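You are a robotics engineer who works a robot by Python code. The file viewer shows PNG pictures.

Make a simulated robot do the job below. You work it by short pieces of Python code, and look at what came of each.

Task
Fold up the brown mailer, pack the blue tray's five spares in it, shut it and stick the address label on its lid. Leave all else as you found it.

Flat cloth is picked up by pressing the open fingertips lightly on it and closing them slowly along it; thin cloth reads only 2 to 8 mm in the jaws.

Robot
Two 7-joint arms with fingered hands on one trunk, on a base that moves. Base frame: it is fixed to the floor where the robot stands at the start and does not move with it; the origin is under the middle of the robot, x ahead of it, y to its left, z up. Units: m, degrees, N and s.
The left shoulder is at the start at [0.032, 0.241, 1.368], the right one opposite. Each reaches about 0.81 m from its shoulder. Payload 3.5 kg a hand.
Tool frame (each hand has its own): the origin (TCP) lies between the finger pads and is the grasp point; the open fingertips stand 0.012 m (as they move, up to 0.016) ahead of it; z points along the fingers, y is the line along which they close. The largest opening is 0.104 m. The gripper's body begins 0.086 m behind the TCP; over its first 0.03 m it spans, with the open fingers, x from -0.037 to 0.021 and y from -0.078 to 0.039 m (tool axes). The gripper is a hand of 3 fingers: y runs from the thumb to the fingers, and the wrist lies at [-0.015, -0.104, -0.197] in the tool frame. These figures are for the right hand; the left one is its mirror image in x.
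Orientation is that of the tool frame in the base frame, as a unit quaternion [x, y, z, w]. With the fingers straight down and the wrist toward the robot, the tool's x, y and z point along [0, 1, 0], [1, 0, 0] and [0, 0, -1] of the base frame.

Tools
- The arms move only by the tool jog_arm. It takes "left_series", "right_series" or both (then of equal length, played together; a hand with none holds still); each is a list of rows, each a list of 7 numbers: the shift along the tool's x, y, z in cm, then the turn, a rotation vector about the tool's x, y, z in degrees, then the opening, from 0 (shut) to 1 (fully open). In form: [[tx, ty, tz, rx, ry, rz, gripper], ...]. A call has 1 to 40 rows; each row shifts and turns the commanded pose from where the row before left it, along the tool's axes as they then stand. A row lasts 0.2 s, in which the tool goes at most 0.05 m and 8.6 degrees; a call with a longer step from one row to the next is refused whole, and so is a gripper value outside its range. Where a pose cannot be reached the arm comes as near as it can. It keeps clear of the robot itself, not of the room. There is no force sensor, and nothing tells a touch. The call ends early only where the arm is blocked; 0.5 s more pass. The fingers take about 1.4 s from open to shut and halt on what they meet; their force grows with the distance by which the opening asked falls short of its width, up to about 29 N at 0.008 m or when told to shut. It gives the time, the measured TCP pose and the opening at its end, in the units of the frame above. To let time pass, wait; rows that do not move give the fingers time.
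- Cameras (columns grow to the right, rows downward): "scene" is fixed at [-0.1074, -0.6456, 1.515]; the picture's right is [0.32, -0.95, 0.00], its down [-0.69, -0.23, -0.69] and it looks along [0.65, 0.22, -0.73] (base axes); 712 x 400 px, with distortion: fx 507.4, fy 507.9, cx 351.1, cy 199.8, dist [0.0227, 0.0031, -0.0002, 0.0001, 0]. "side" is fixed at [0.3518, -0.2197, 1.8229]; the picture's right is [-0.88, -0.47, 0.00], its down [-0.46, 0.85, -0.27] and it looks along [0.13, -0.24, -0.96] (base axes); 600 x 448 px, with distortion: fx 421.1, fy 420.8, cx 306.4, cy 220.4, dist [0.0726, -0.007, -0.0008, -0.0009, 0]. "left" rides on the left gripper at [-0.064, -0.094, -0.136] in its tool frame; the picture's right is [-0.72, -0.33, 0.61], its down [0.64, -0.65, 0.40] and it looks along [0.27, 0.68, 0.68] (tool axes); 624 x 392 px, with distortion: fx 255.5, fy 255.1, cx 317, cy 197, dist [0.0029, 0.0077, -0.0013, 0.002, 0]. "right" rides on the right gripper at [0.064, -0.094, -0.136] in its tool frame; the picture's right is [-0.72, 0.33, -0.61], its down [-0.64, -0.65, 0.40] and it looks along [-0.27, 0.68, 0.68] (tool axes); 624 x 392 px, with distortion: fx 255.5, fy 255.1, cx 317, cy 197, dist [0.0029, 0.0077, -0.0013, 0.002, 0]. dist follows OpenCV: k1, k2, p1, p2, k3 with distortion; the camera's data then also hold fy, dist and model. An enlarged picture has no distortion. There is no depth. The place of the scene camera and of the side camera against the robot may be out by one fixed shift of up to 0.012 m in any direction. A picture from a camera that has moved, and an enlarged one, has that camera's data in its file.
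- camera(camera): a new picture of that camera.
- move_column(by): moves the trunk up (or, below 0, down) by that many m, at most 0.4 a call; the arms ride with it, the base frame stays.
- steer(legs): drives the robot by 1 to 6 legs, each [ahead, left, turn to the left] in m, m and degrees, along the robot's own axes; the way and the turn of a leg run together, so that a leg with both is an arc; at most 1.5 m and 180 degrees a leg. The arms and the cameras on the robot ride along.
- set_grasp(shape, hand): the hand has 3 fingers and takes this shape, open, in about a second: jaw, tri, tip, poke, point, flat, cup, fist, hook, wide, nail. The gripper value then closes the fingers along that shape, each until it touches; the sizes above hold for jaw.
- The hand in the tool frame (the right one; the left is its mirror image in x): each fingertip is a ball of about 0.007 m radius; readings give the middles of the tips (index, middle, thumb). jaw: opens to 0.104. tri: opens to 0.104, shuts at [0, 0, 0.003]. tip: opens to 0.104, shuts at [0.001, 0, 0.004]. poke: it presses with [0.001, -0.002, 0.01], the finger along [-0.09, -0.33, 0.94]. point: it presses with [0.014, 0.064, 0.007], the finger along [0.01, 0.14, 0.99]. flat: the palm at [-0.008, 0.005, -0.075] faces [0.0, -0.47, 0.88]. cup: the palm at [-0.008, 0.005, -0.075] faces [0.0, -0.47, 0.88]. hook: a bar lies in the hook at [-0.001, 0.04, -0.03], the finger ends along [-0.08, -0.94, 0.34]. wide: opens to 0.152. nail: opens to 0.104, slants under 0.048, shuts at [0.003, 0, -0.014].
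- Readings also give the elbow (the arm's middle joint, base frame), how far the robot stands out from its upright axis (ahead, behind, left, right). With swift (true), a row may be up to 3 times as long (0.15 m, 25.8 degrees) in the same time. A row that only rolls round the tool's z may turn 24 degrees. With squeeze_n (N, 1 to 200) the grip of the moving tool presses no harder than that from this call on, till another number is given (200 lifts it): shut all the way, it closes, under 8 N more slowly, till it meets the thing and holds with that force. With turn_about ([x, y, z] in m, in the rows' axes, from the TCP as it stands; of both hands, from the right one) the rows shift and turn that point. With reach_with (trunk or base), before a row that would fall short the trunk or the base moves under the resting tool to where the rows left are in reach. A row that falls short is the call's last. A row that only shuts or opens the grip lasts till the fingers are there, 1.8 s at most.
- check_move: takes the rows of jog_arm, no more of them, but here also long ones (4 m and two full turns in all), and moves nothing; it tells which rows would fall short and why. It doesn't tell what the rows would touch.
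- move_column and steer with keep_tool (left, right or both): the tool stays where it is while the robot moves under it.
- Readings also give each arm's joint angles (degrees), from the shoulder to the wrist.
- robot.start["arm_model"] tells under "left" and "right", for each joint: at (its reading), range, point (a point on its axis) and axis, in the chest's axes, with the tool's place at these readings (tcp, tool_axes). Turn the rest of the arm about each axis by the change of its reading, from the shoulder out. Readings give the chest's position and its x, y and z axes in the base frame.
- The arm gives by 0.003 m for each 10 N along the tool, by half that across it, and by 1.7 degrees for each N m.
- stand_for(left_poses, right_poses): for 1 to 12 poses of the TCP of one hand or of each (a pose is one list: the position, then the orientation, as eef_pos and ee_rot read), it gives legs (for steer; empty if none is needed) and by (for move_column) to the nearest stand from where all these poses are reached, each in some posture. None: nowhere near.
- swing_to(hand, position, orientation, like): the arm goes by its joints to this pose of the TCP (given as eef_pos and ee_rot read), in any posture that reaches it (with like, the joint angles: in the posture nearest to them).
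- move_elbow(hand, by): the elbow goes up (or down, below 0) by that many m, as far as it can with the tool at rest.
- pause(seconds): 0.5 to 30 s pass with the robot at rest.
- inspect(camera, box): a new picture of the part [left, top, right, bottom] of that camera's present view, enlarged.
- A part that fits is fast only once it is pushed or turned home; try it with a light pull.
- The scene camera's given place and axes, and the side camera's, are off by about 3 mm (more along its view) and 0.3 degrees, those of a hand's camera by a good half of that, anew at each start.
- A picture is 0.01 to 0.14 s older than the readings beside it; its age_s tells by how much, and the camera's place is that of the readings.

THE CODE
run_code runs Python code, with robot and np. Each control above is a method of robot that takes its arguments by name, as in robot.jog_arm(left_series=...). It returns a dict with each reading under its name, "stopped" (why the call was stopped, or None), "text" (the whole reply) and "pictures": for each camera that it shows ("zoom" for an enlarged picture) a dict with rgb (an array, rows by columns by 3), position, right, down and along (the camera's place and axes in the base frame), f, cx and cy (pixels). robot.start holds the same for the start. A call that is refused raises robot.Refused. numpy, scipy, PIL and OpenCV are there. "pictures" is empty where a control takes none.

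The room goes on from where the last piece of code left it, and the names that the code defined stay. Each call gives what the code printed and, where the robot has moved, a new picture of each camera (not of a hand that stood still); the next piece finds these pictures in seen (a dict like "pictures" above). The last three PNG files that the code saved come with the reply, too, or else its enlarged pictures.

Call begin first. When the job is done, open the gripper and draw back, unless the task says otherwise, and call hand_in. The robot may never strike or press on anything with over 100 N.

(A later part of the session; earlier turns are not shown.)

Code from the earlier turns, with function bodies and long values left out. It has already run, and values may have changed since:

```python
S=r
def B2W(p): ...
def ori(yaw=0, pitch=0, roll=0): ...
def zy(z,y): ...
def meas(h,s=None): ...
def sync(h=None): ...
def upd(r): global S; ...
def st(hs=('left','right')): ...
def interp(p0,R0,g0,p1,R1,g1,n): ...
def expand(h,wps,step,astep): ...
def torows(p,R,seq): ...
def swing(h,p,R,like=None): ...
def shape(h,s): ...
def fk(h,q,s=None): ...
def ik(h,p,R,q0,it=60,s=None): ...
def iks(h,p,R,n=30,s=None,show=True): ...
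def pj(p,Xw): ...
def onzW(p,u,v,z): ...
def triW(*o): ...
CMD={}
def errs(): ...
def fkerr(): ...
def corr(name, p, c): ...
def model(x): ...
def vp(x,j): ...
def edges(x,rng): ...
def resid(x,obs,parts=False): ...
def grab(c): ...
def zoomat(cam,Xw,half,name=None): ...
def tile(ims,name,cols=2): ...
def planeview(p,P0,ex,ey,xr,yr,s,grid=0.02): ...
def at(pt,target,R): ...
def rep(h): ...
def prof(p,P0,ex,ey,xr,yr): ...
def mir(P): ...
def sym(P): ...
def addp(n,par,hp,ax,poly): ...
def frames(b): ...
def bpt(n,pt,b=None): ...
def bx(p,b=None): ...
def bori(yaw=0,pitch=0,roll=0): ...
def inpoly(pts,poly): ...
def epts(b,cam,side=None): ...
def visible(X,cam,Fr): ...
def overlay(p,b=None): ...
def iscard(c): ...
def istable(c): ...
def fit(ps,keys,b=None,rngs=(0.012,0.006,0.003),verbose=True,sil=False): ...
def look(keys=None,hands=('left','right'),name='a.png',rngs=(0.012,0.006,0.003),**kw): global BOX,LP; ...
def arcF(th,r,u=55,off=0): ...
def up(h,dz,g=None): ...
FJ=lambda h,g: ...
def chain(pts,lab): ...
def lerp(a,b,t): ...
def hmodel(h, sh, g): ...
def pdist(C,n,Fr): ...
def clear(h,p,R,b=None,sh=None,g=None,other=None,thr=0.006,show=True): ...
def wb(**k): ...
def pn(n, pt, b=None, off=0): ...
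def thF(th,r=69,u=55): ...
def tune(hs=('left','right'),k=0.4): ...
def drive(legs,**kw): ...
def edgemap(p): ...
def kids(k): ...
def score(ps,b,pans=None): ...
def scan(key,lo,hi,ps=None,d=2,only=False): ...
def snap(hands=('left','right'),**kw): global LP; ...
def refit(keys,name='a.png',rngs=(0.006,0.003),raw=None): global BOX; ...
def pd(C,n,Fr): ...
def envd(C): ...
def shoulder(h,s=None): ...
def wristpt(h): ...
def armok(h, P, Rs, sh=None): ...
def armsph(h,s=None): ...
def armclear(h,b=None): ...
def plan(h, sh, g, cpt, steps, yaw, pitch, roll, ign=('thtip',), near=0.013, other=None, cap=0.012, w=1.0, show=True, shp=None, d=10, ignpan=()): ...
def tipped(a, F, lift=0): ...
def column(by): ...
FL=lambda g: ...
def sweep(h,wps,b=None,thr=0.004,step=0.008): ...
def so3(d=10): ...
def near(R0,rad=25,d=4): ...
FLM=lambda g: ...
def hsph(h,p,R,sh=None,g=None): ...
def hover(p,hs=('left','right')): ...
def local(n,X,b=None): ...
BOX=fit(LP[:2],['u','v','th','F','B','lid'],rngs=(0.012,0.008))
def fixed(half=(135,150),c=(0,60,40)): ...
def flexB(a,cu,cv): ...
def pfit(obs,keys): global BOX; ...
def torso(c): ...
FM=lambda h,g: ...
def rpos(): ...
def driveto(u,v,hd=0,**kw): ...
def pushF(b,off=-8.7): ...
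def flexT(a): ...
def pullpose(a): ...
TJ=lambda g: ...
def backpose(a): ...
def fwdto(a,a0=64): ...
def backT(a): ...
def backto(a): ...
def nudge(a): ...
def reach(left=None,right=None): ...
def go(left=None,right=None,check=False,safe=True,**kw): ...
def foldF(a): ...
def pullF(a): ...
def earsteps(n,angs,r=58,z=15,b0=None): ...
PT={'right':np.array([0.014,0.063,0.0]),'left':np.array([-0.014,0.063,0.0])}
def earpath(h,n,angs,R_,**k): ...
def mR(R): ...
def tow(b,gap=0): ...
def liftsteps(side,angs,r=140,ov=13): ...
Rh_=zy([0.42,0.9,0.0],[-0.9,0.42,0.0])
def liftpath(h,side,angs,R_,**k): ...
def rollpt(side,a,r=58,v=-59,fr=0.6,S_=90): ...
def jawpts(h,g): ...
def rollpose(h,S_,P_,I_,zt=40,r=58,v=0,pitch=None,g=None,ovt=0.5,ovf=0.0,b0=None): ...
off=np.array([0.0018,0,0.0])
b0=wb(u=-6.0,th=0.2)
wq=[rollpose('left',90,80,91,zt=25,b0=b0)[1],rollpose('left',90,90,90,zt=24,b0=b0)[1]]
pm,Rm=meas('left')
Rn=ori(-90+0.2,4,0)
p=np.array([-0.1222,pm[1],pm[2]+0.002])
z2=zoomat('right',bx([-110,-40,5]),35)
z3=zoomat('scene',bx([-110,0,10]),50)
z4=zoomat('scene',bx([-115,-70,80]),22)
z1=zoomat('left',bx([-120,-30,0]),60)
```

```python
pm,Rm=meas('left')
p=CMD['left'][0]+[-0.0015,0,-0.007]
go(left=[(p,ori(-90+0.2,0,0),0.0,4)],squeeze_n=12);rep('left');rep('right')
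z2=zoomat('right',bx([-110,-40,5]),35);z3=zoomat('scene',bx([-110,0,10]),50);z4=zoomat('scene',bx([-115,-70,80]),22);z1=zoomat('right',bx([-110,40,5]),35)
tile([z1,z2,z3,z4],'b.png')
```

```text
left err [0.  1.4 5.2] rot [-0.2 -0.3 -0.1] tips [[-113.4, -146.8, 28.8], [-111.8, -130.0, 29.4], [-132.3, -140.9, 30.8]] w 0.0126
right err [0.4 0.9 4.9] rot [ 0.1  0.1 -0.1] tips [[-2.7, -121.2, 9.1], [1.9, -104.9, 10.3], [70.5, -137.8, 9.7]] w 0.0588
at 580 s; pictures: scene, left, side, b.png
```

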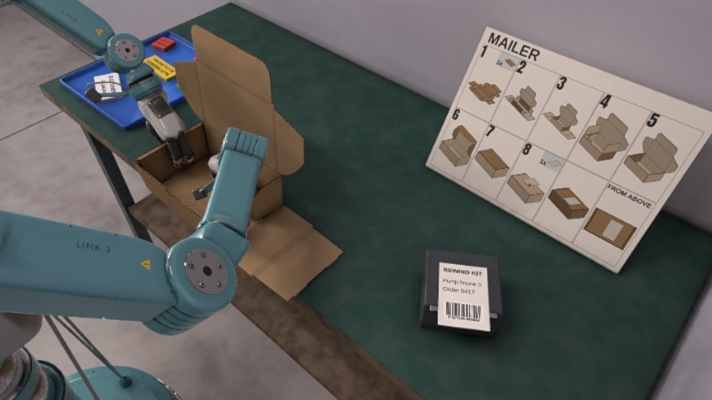

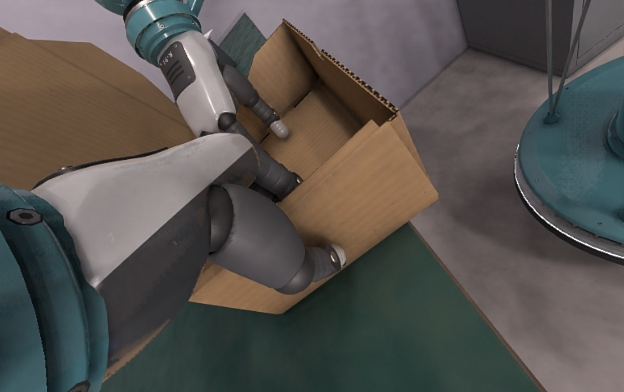

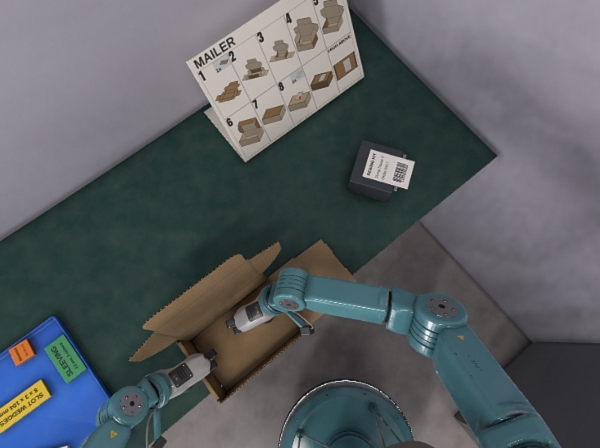

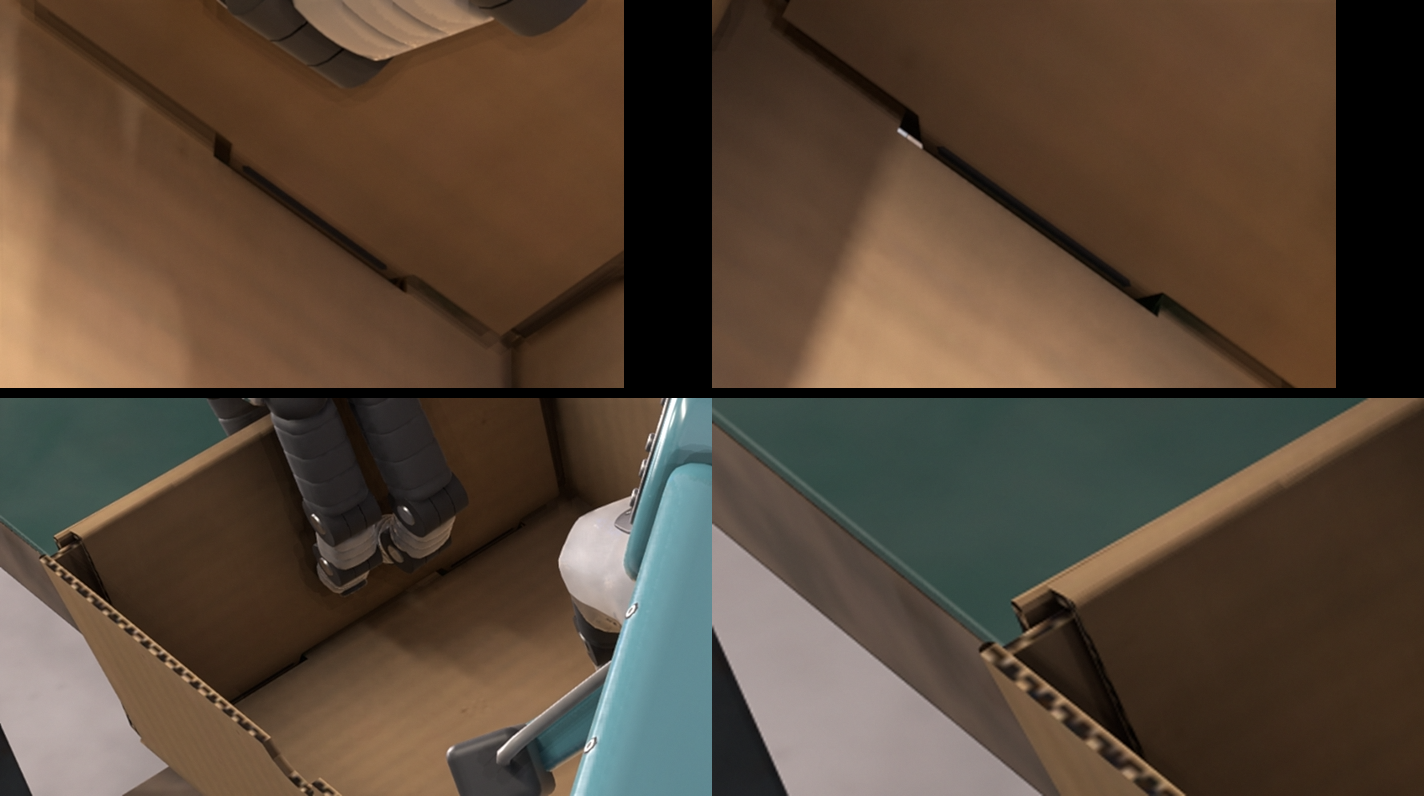

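```python
p=CMD['left'][0]+[0,0,-0.0015]
go(left=[(CMD['left'][0],None,0.0,2),(p,ori(-90+0.2,-6,0),0.0,4)],squeeze_n=29);rep('left');rep('right')
z2=zoomat('right',bx([-110,-40,5]),35);z3=zoomat('scene',bx([-110,0,10]),50);z4=zoomat('scene',bx([-115,-70,80]),22);z1=zoomat('right',bx([-110,40,5]),35)
tile([z1,z2,z3,z4],'b.png')
```

```text
left err [1.7 1.1 4.7] rot [ 0.1 -0.1 -0.2] tips [[-112.8, -147.9, 26.8], [-113.1, -130.6, 28.1], [-130.7, -141.1, 29.7]] w 0.0111
right err [0.4 0.7 4.9] rot [ 0.1  0.  -0.1] tips [[-2.7, -121.4, 9.0], [1.9, -105.1, 10.2], [70.5, -138.0, 9.8]] w 0.0586
at 581 s; pictures: scene, left, side, b.png
```

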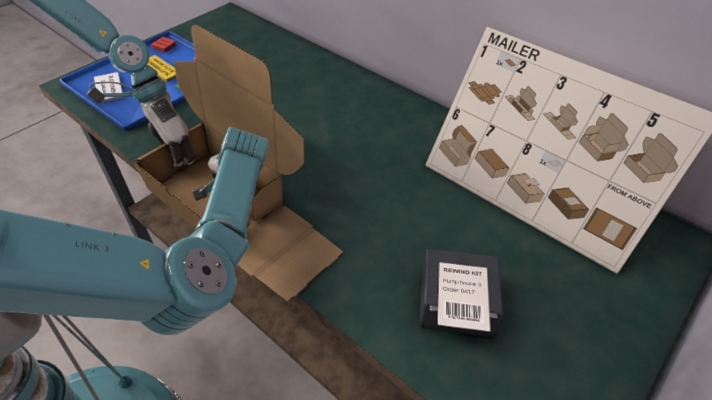

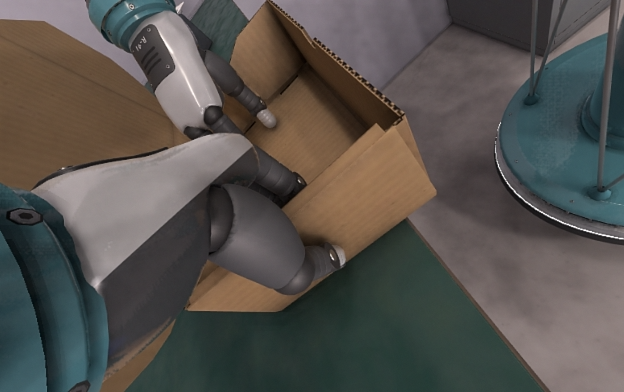

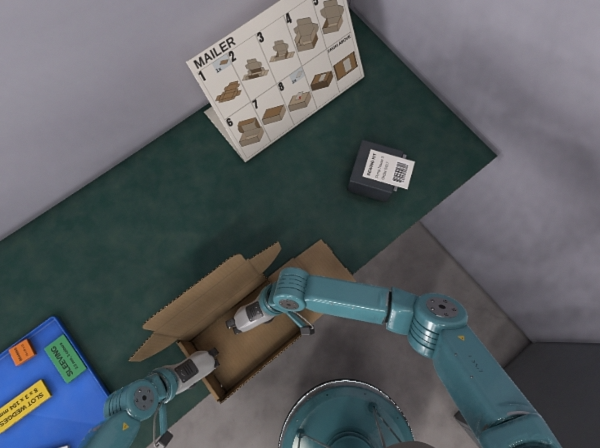

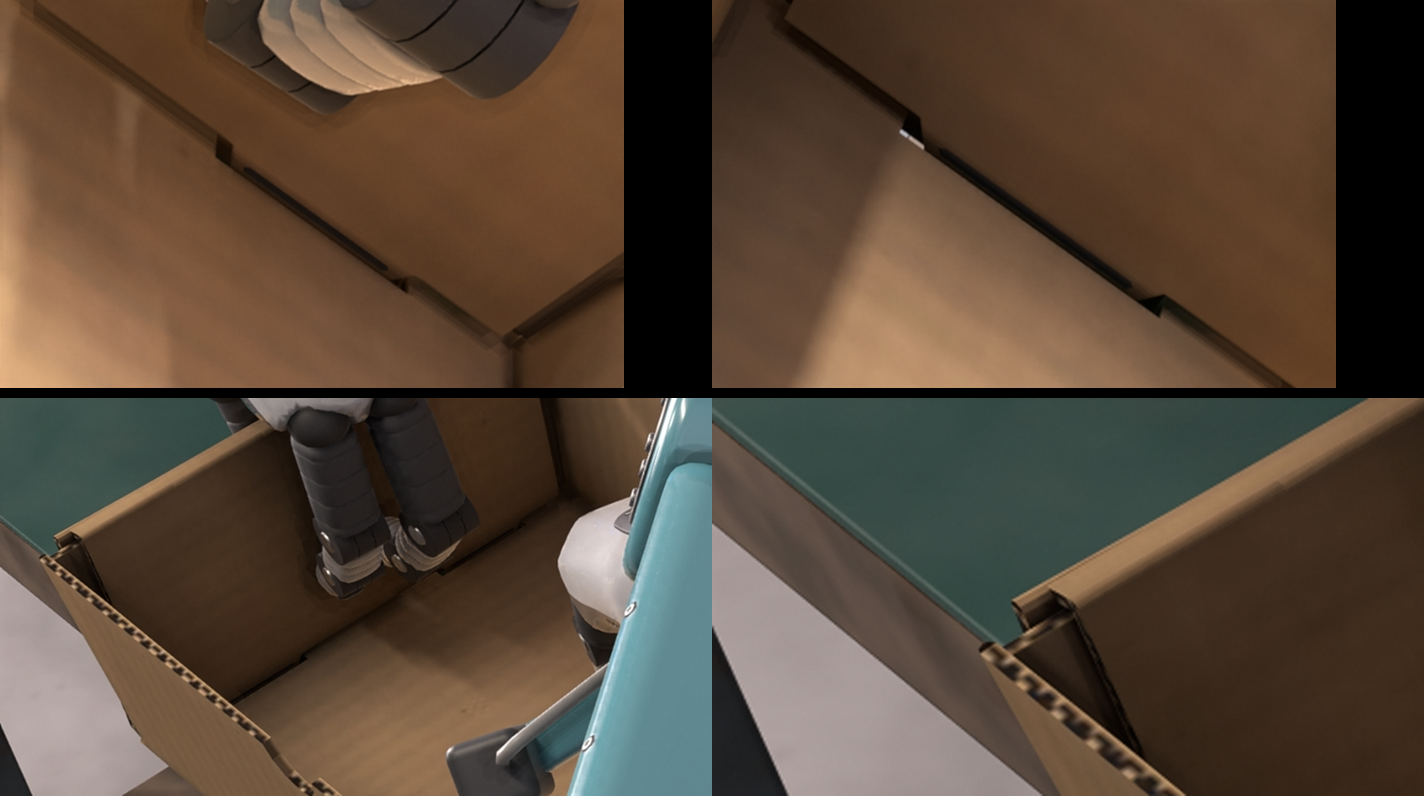

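```python
pm,Rm=meas('left')
p=np.array([pm[0],pm[1],pm[2]-0.002])
go(left=[(p,ori(-90+0.2,-3,0),0.0,2),(p,None,0.14,3),(p,None,0.3,3)]);rep('left');rep('right')
z2=zoomat('right',bx([-110,-40,5]),35);z3=zoomat('scene',bx([-110,0,10]),50);z4=zoomat('scene',bx([-115,-70,80]),22);z1=zoomat('right',bx([-110,40,5]),35)
tile([z1,z2,z3,z4],'b.png')
```

```text
left err [-1.   1.9 -1. ] rot [ 0.   0.3 -0.1] tips [[-100.2, -145.2, 20.7], [-99.7, -128.5, 21.3], [-147.0, -139.7, 25.0]] w 0.0314
right err [0.3 0.9 4.9] rot [ 0.2  0.4 -0.1] tips [[-2.8, -121.2, 9.2], [1.8, -105.0, 10.5], [70.4, -137.8, 9.5]] w 0.0586
at 584 s; pictures: scene, left, side, b.png
```

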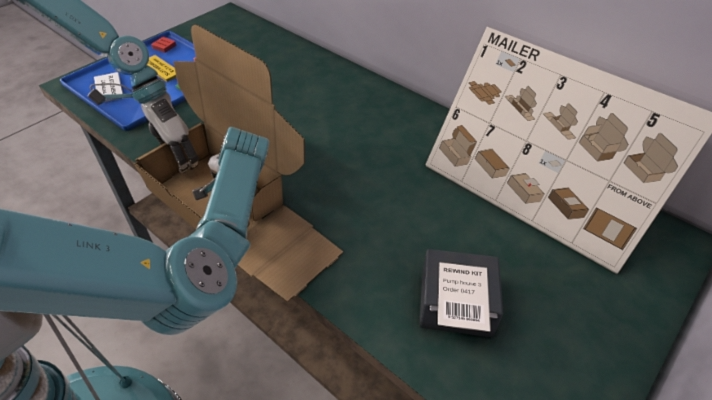

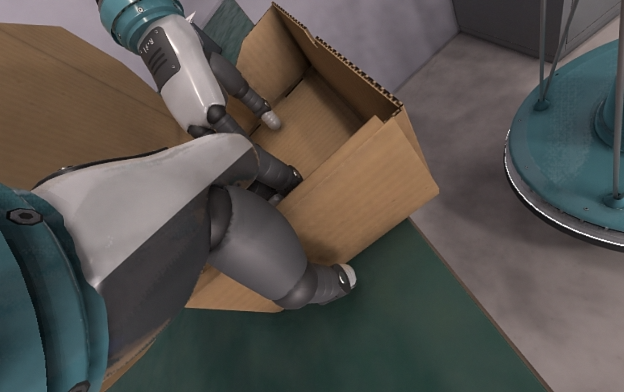

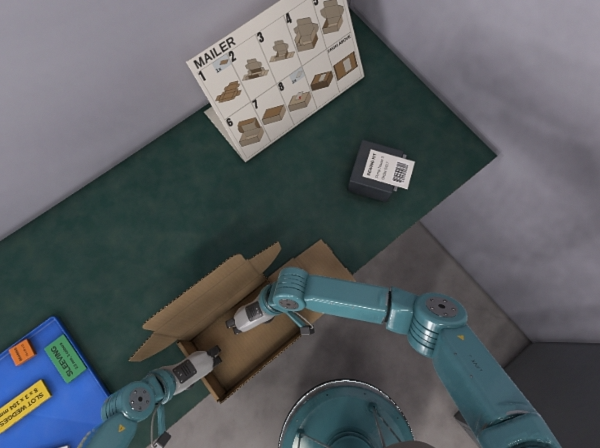

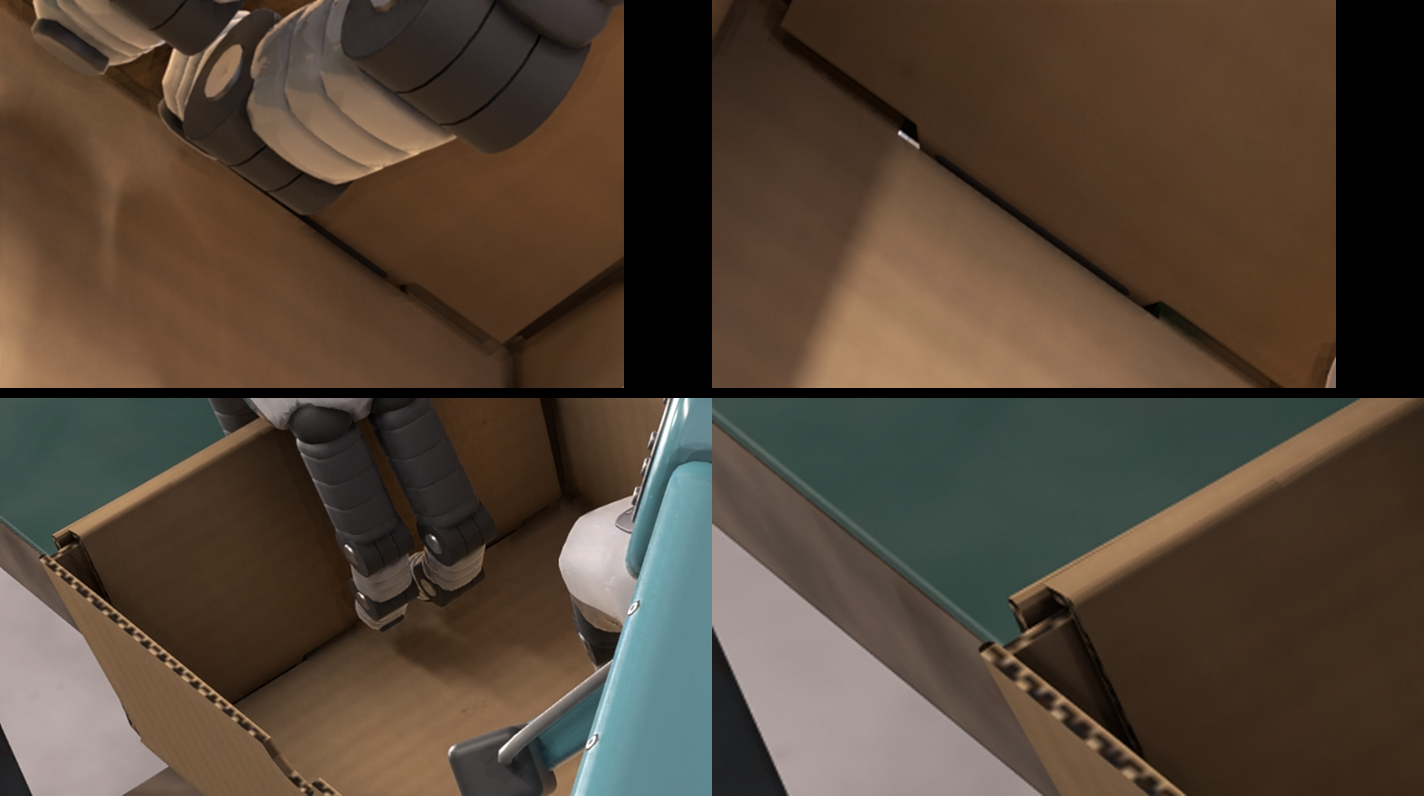

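```python
BOX.update(SL=90.,PL=82.,IL=97.,u=-4.0)
go(left=[(CMD['left'][0]+[0,0,0.085],ori(-90,0,0),0.45)],step=0.015)
snap();refit(['u','v','th','B'],'a.png',rngs=(0.004,0.003))
Rn=bori(-90,0);f,t=jawpts('left',0.45)
def spinep(dz): return at(f,bx([-115.0,0,84.5+7+dz]),Rn)
go(left=[(spinep(6),Rn,0.45)],step=0.015);tune('left');rep('left')
zs_=[zoomat('right',bx([-110,-40,5]),25)]
go(left=[(spinep(-6),Rn,0.45)],step=0.003);rep('left')
zs_+=[zoomat('right',bx([-110,-40,5]),25),zoomat('scene',bx([-115,-40,80]),35),zoomat('left',bx([-115,-10,85]),45)]
tile(zs_,'b.png')
```

```text
fit {'u': -3.9, 'v': -141.9, 'th': -0.0, 'B': 85.0} n [561, 424, 420, 254] med 0.96
left err [-0.3 -0.2 -0.2] rot [0.1 0.  0. ] tips [[-118.6, -150.8, 95.9], [-119.2, -133.4, 97.2], [-180.4, -144.7, 97.9]] w 0.045
left err [1.1 0.4 2.7] rot [ 0.4 -0.4  0.2] tips [[-118.3, -149.2, 88.8], [-118.3, -132.3, 89.5], [-178.7, -144.1, 88.7]] w 0.0472
at 588 s; pictures: scene, left, side, a.png, b.png
```

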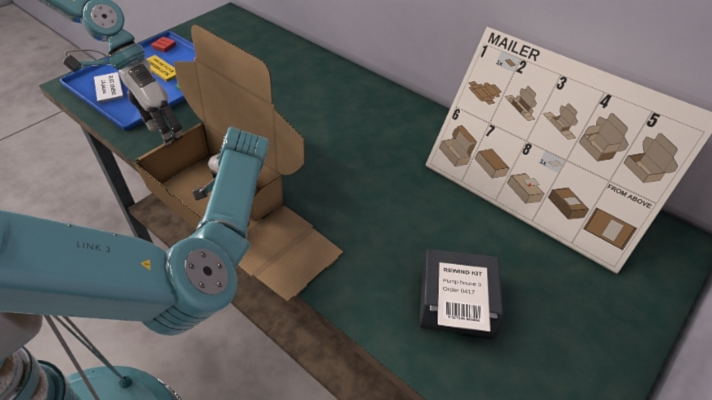

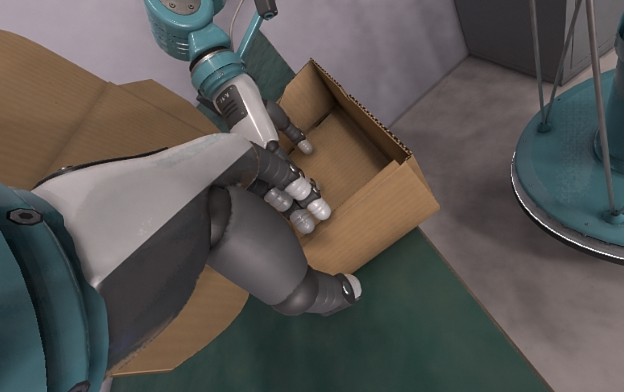

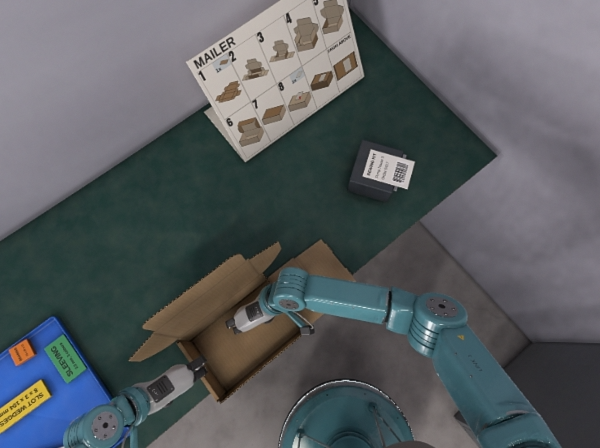

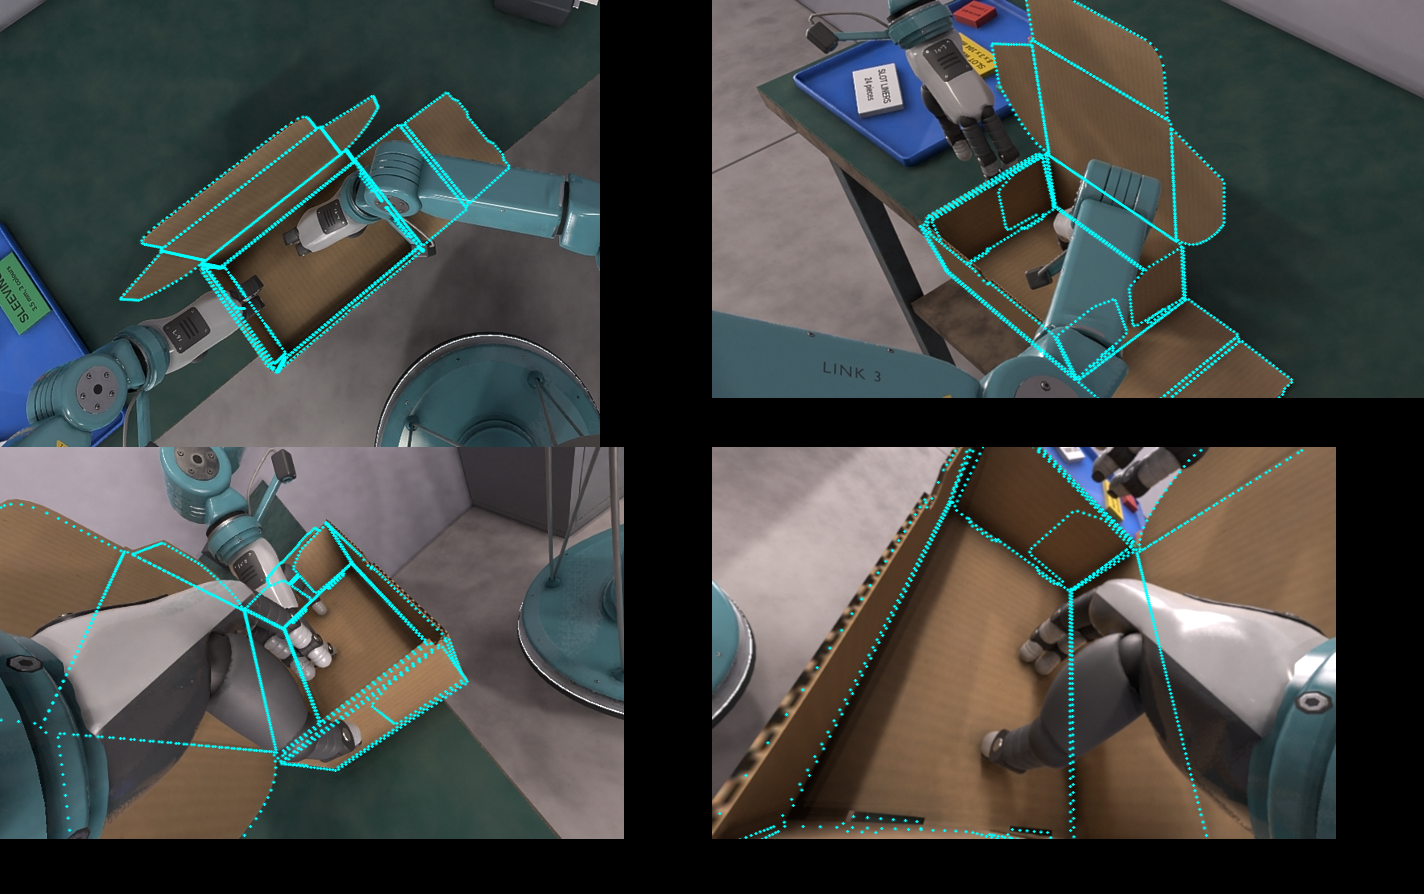

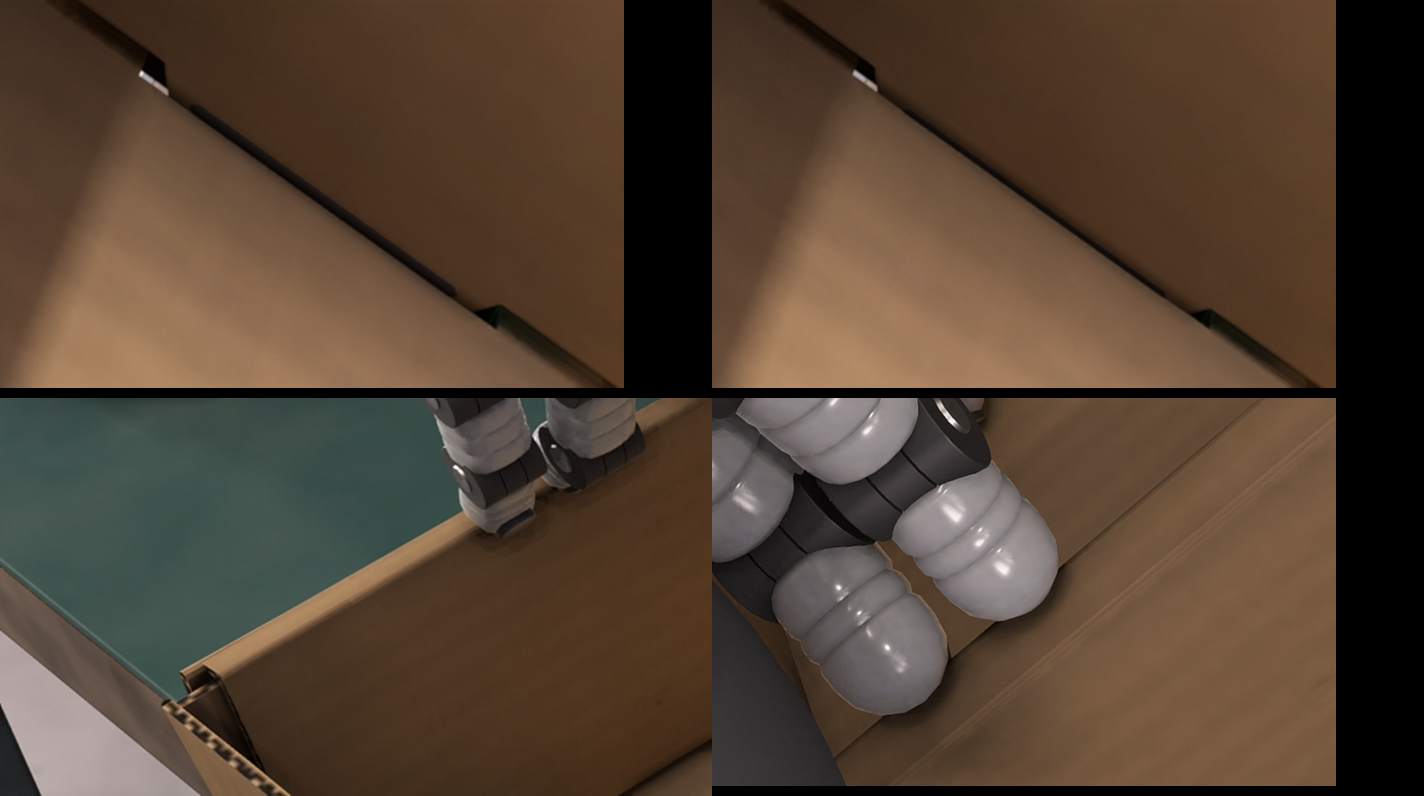

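```python
go(left=[(CMD['left'][0]+[-0.001,0,-0.006],Rn,0.45)],step=0.003);rep('left')
zs_=[zoomat('right',bx([-110,-40,5]),25),zoomat('scene',bx([-115,-70,80]),22)]
go(left=[(CMD['left'][0]+[0,0,0.03],Rn,0.45)],step=0.005);rep('left')
zs_+=[zoomat('right',bx([-110,-40,5]),25),zoomat('scene',bx([-115,-70,80]),22)]
tile(zs_,'b.png')
BOX.update(PL=88.,IL=92.,F=87.);snap();refit(['u','v','th','B'],'a.png',rngs=(0.004,0.003))
```

```text
left err [4.5 1.  8. ] rot [ 0.4 -1.  -0. ] tips [[-114.5, -147.8, 86.7], [-117.6, -132.4, 88.5], [-176.2, -143.4, 87.7]] w 0.0458
left err [ 0.3  1.4 -1.5] rot [-0.   0.2  0.2] tips [[-120.6, -148.8, 107.7], [-118.7, -130.8, 107.6], [-180.6, -143.1, 108.8]] w 0.0469
fit {'u': -4.2, 'v': -142.1, 'th': -0.0, 'B': 85.0} n [559, 457, 378, 308] med 0.89
at 590 s; pictures: scene, left, side, b.png, a.png
```

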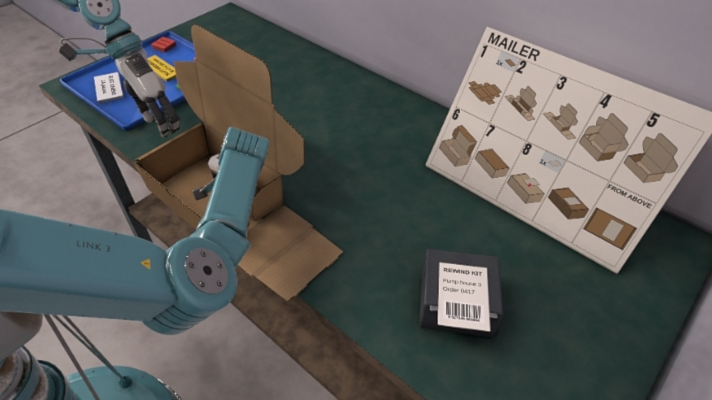

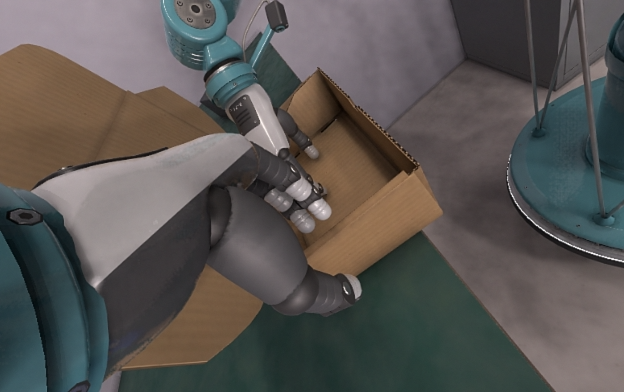

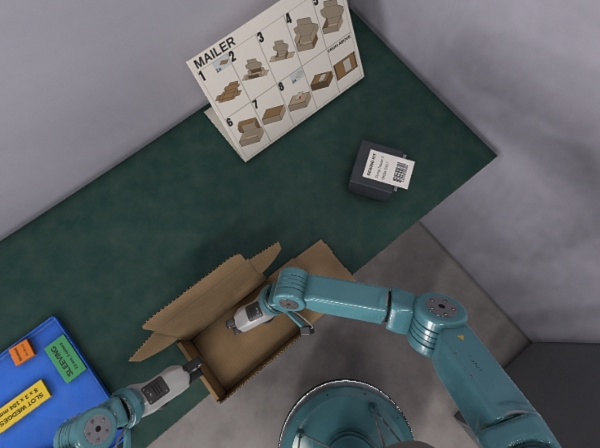

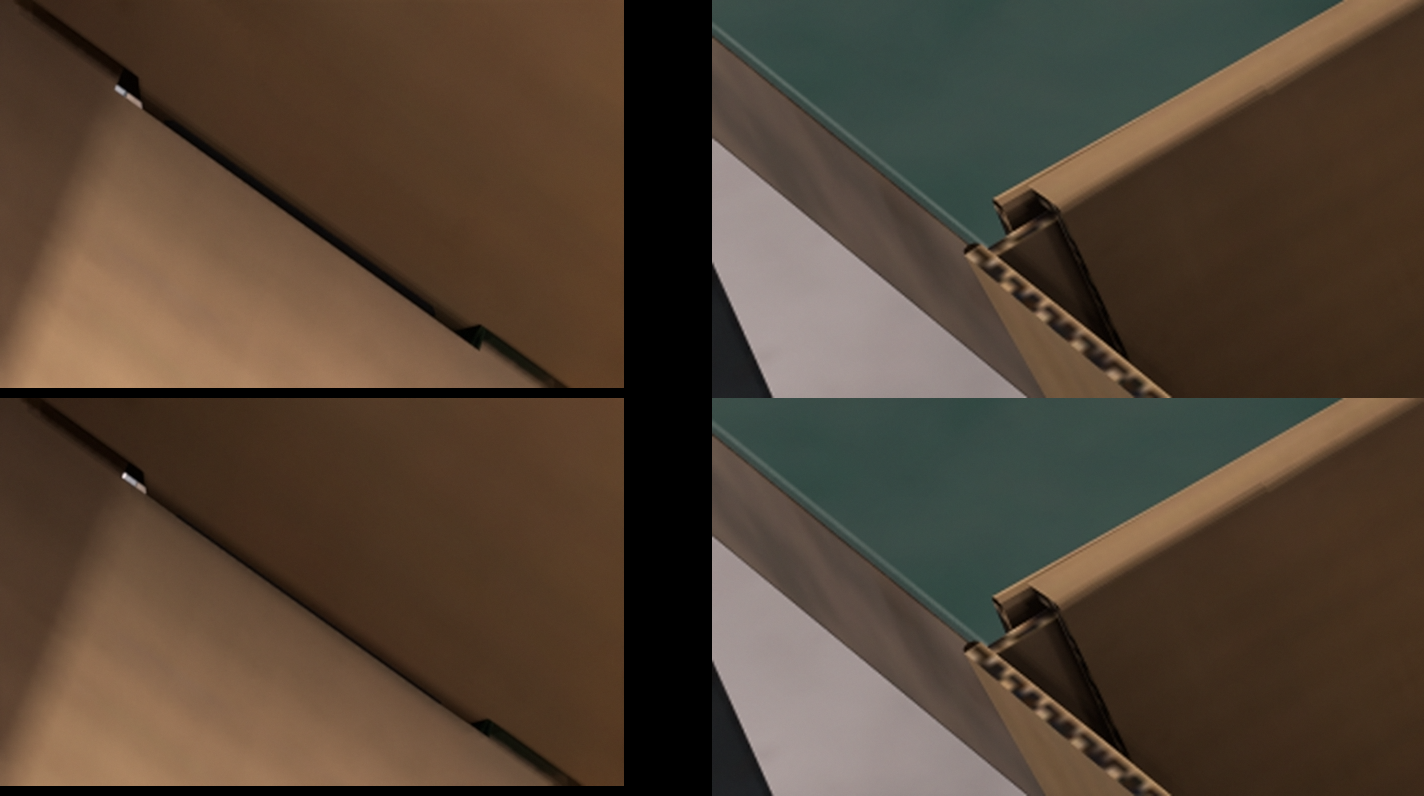

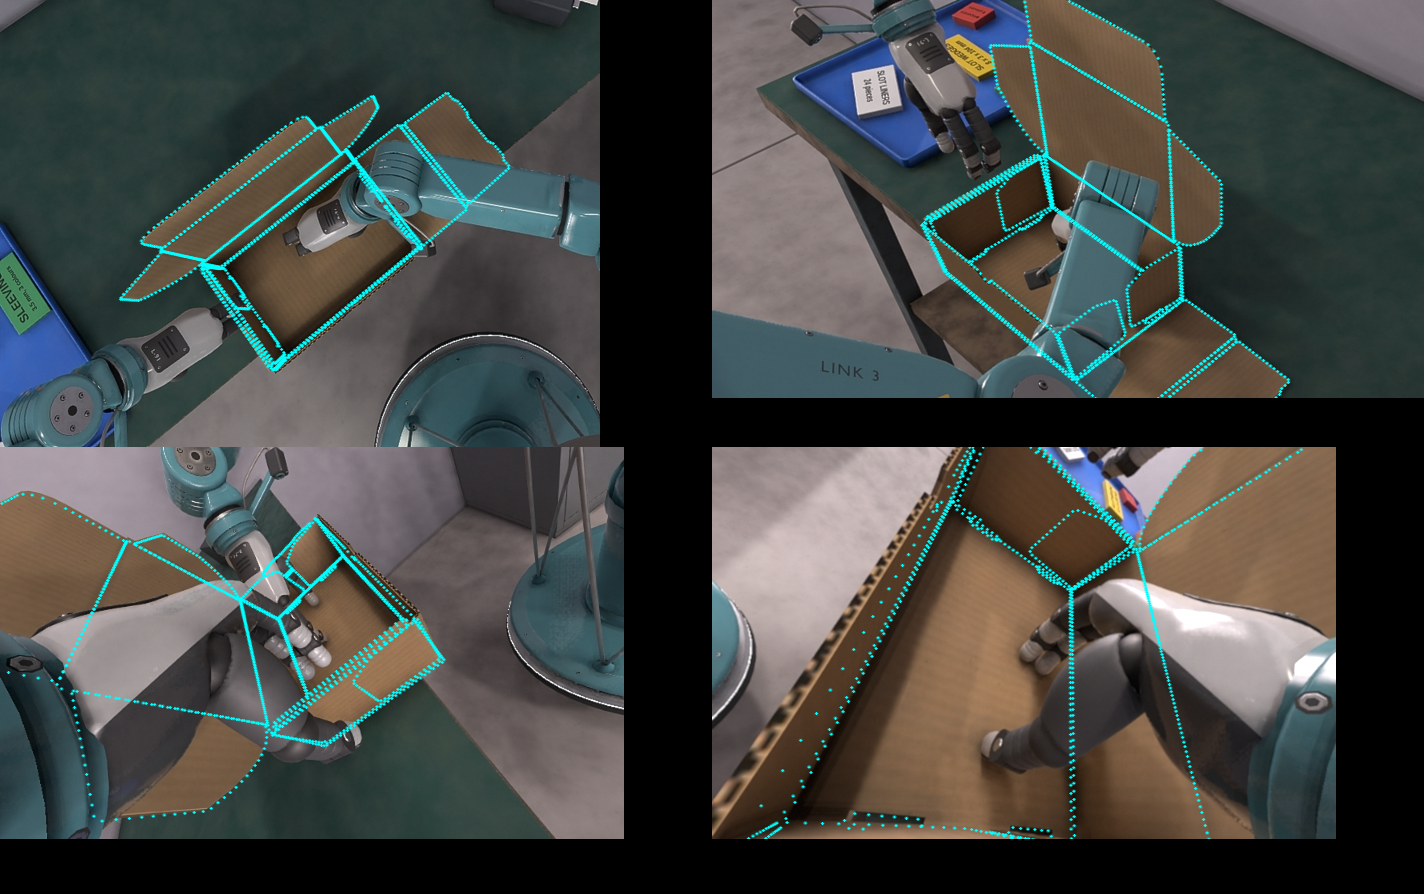

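```python
BOX.update(F=84.,PL=86.,IL=93.)
wr=[up('right',0.12),(np.array([0.13,-0.17,0.16]),bori(60),0.6),(np.array([0.27,-0.24,0.17]),ori(45,30,0),0.6)]
sweep('right',wr,thr=0.01)
go(right=wr,left=[up('left',0.03)],step=0.02)
driveto(0.028,-0.62,0,keep_tool='both')
shape('right','point')
pl=bx([-40,15,8]);RL=bori(-72)
wl=[(pl+[0,-0.005,0.13],RL,0.6),(pl+[0,0,0.025],RL,0.6)]
sweep('left',wl,thr=0.01);print(clear('left',pl,RL,g=0.6,thr=0.012))
go(left=wl,step=0.02);tune('left')
snap();refit(['u','v','th','B'],'a.png',rngs=(0.004,0.003))
RhR=mR(Rh_)
wp=[(np.array([0.27,-0.28,0.15]),mR(zy([0.45,0.75,-0.45],[-0.3,0.6,0.5])),1),(at(PT['right'],[0.28,-0.26,0.12],RhR),RhR,1),(at(PT['right'],[0.266,-0.25,-0.02],RhR),RhR,1)]+liftpath('right','R',(-4,),RhR)
sweep('right',wp,thr=0.01)
go(right=wp+liftpath('right','R',(0,30,60,90),RhR),check=True,step=0.045,astep=8.4)
```

```text
sweep {('floor', 'th'): (5.5, [34, -128, 16]), ('floor', 'ix'): (4.0, [34, -128, 16]), ('floor', 'md'): (3.5, [34, -128, 16]), ('table', 'md'): (6.5, [34, -128, 16])}
base [  31. -621.] -0.6239469911623203
sweep {}
[('floor', 'thtip', -2.5), ('floor', 'ixtip', -4.0), ('floor', 'mdtip', -4.5), ('table', 'mdtip', -1.5)]
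[('floor', 'thtip', -2.5), ('floor', 'ixtip', -4.0), ('floor', 'mdtip', -4.5), ('table', 'mdtip', -1.5)]
fit {'u': -4.0, 'v': -142.0, 'th': -0.1, 'B': 85.0} n [641, 438, 266, 469] med 0.77
sweep {('IR', 'ix'): (9.9, [198, -228, -32]), ('table', 'ix'): (4.7, [198, -228, -32])}
["right hand would fall short: row 7, 8, 9, 10, 11, 12, 13, 14, 15, 16, 17, 18, 19 (row 7: the arm would meet the robot's body; short by 0.015 m and 13.0 degrees; another posture of the arm reaches the last pose; with reach_with the robot looks for a place from which the rows are in reach)"]
at 601 s; pictures: scene, right, left, side, a.png
```

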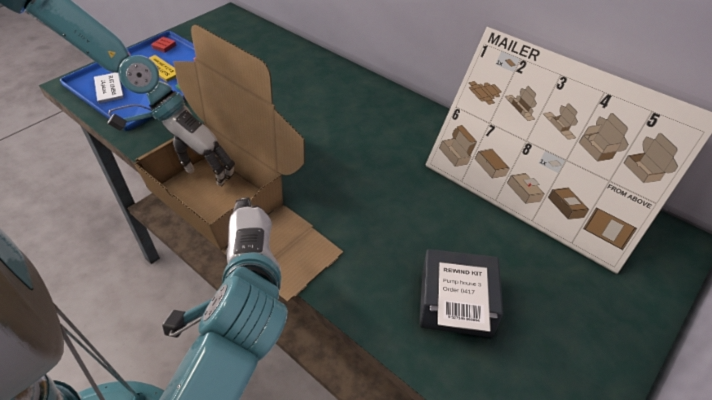

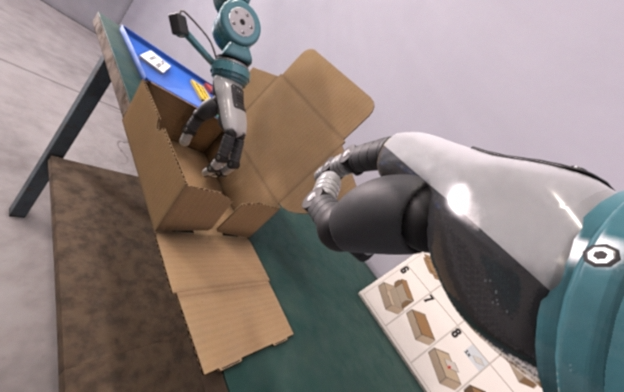

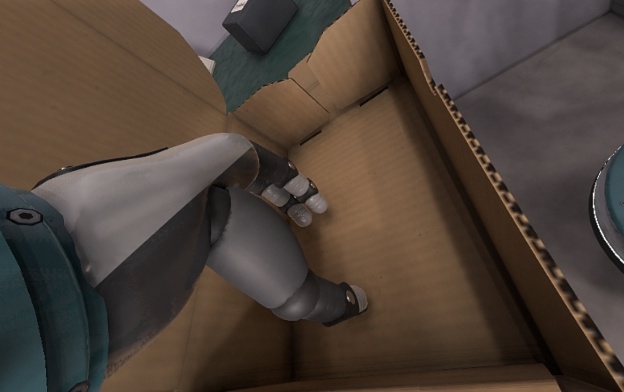

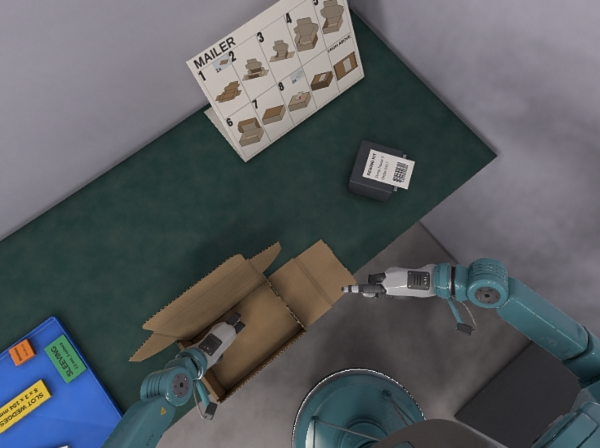

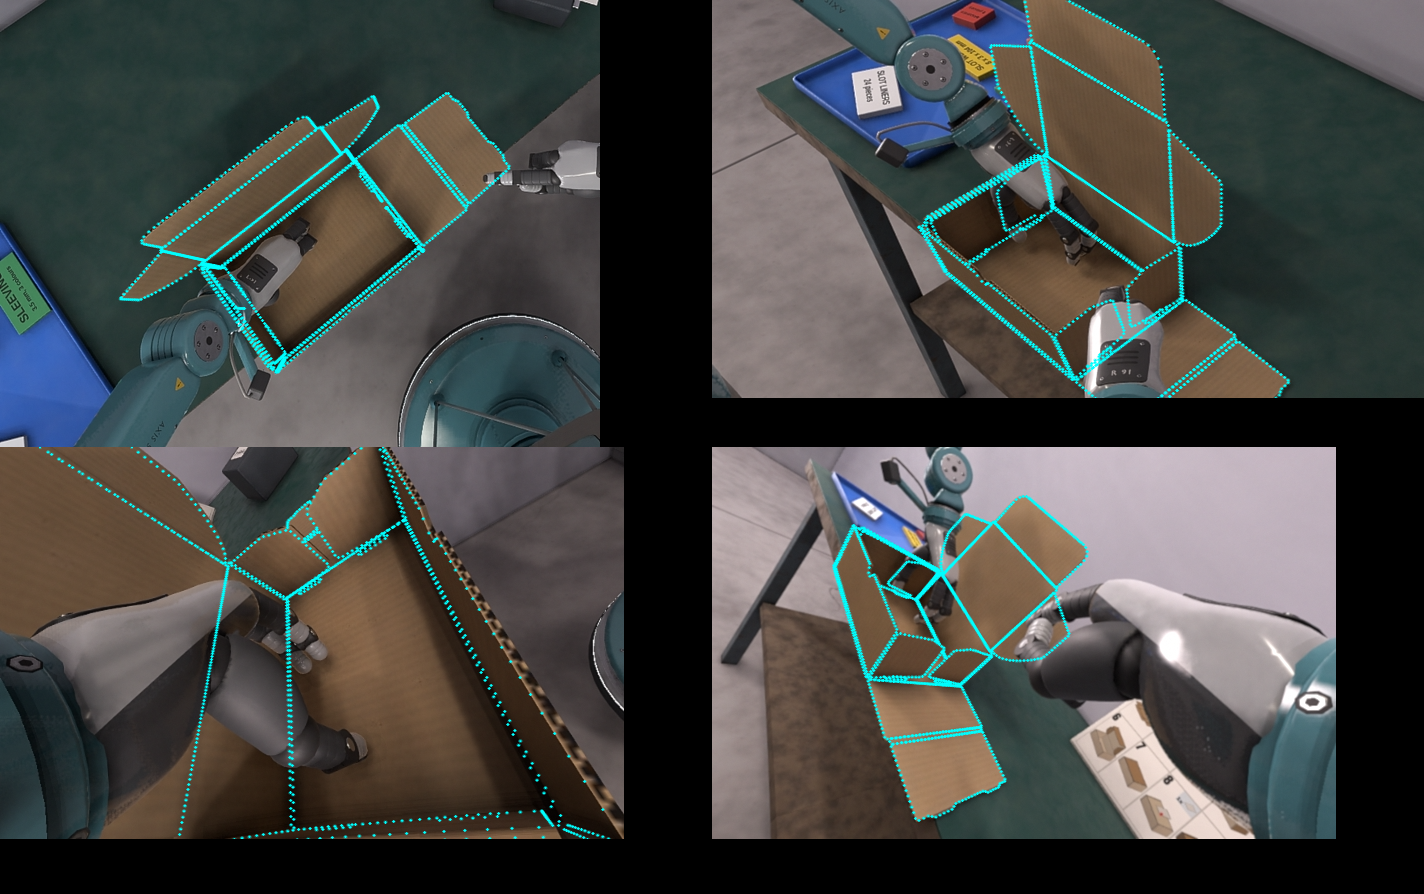

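```python
wp=[(at(PT['right'],[0.28,-0.25,0.10],RhR),RhR,1),(at(PT['right'],[0.266,-0.25,-0.02],RhR),RhR,1)]+liftpath('right','R',(-4,),RhR)
sweep('right',wp,thr=0.01)
ok=go(right=wp+liftpath('right','R',(0,30,60,90),RhR),check=True,step=0.045,astep=8.4)
print(B2W(S['right_elbow']),S['right_joint angles'])
```

```text
sweep {('IR', 'ix'): (9.9, [198, -228, -32]), ('table', 'ix'): (4.7, [198, -228, -32])}
["right hand would fall short: row 7, 8, 9, 10, 11, 12, 13, 14, 15, 16, 17, 18, 19 (row 7: the arm would meet the robot's body; short by 0.005 m and 6.0 degrees; another posture of the arm reaches the last pose; with reach_with the robot looks for a place from which the rows are in reach)"]
[ 0.4781 -0.6331  0.2454] [-18.6, 41.3, 12.9, 130.1, 81.2, -45.3, -39.8]
at 601 s; pictures: scene, side
```

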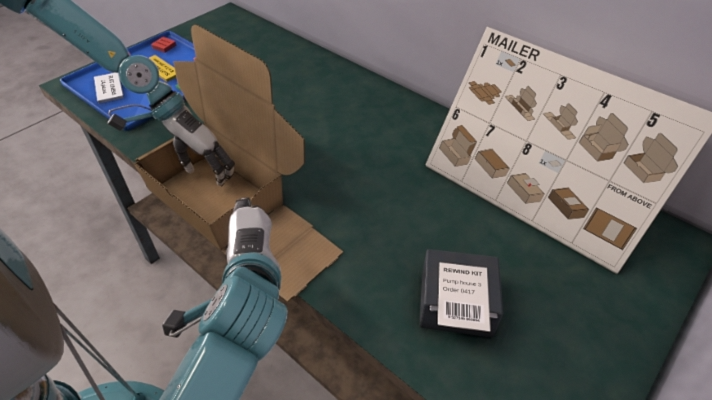

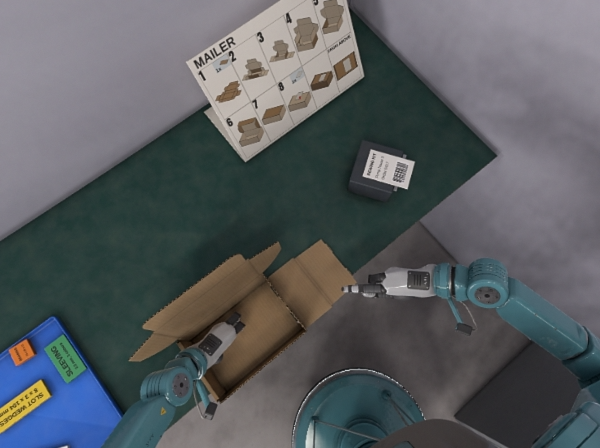

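```python
R45=CMD['right'][1]
print(shoulder('right'),S['left_joint angles'])
cands={
'a':[(np.array([0.33,-0.30,0.10]),R45,1),(np.array([0.30,-0.31,0.02]),R45,1),(at(PT['right'],[0.266,-0.25,-0.02],RhR),RhR,1)],
'b':[(np.array([0.26,-0.17,0.12]),R45,1),(at(PT['right'],[0.28,-0.15,0.10],RhR),RhR,1),(at(PT['right'],[0.28,-0.25,0.06],RhR),RhR,1),(at(PT['right'],[0.266,-0.25,-0.02],RhR),RhR,1)],
'c':[(np.array([0.36,-0.22,0.13]),R45,1),(at(PT['right'],[0.38,-0.24,0.08],RhR),RhR,1),(at(PT['right'],[0.266,-0.25,-0.02],RhR),RhR,1)]}
for k,w in cands.items():
    print(k);sweep('right',w,thr=0.015);go(right=w+liftpath('right','R',(-4,0,30,60,90),RhR),check=True,step=0.045,astep=8.4)
```

```text
[ 0.2732 -0.5636  0.4611] [92.4, 22.9, -132.8, 80.9, -44.1, 12.4, 127.7]
a
sweep {}
["right hand would fall short: row 11, 12, 13, 14, 15, 16, 17, 18, 19, 20 (row 11: the arm would meet the robot's body; short by 0.017 m and 16.0 degrees; another posture of the arm reaches the last pose; with reach_with the robot looks for a place from which the rows are in reach)"]
b
sweep {}
["right hand would fall short: row 8, 9, 10, 11, 12, 13, 14, 15, 16, 17, 18, 19, 20, 21, 22 (row 8: the arm would meet the robot's body; short by 0.002 m and 7.0 degrees; another posture of the arm reaches the last pose; with reach_with the robot looks for a place from which the rows are in reach)"]
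c
sweep {}
["right hand would fall short: row 10, 11, 12, 13, 14, 15, 16, 17, 18, 19, 20, 21 (row 10: the arm would meet the robot's body; short by 0.005 m and 6.0 degrees; another posture of the arm reaches the last pose; with reach_with the robot looks for a place from which the rows are in reach)"]
at 601 s; pictures: scene, side
```

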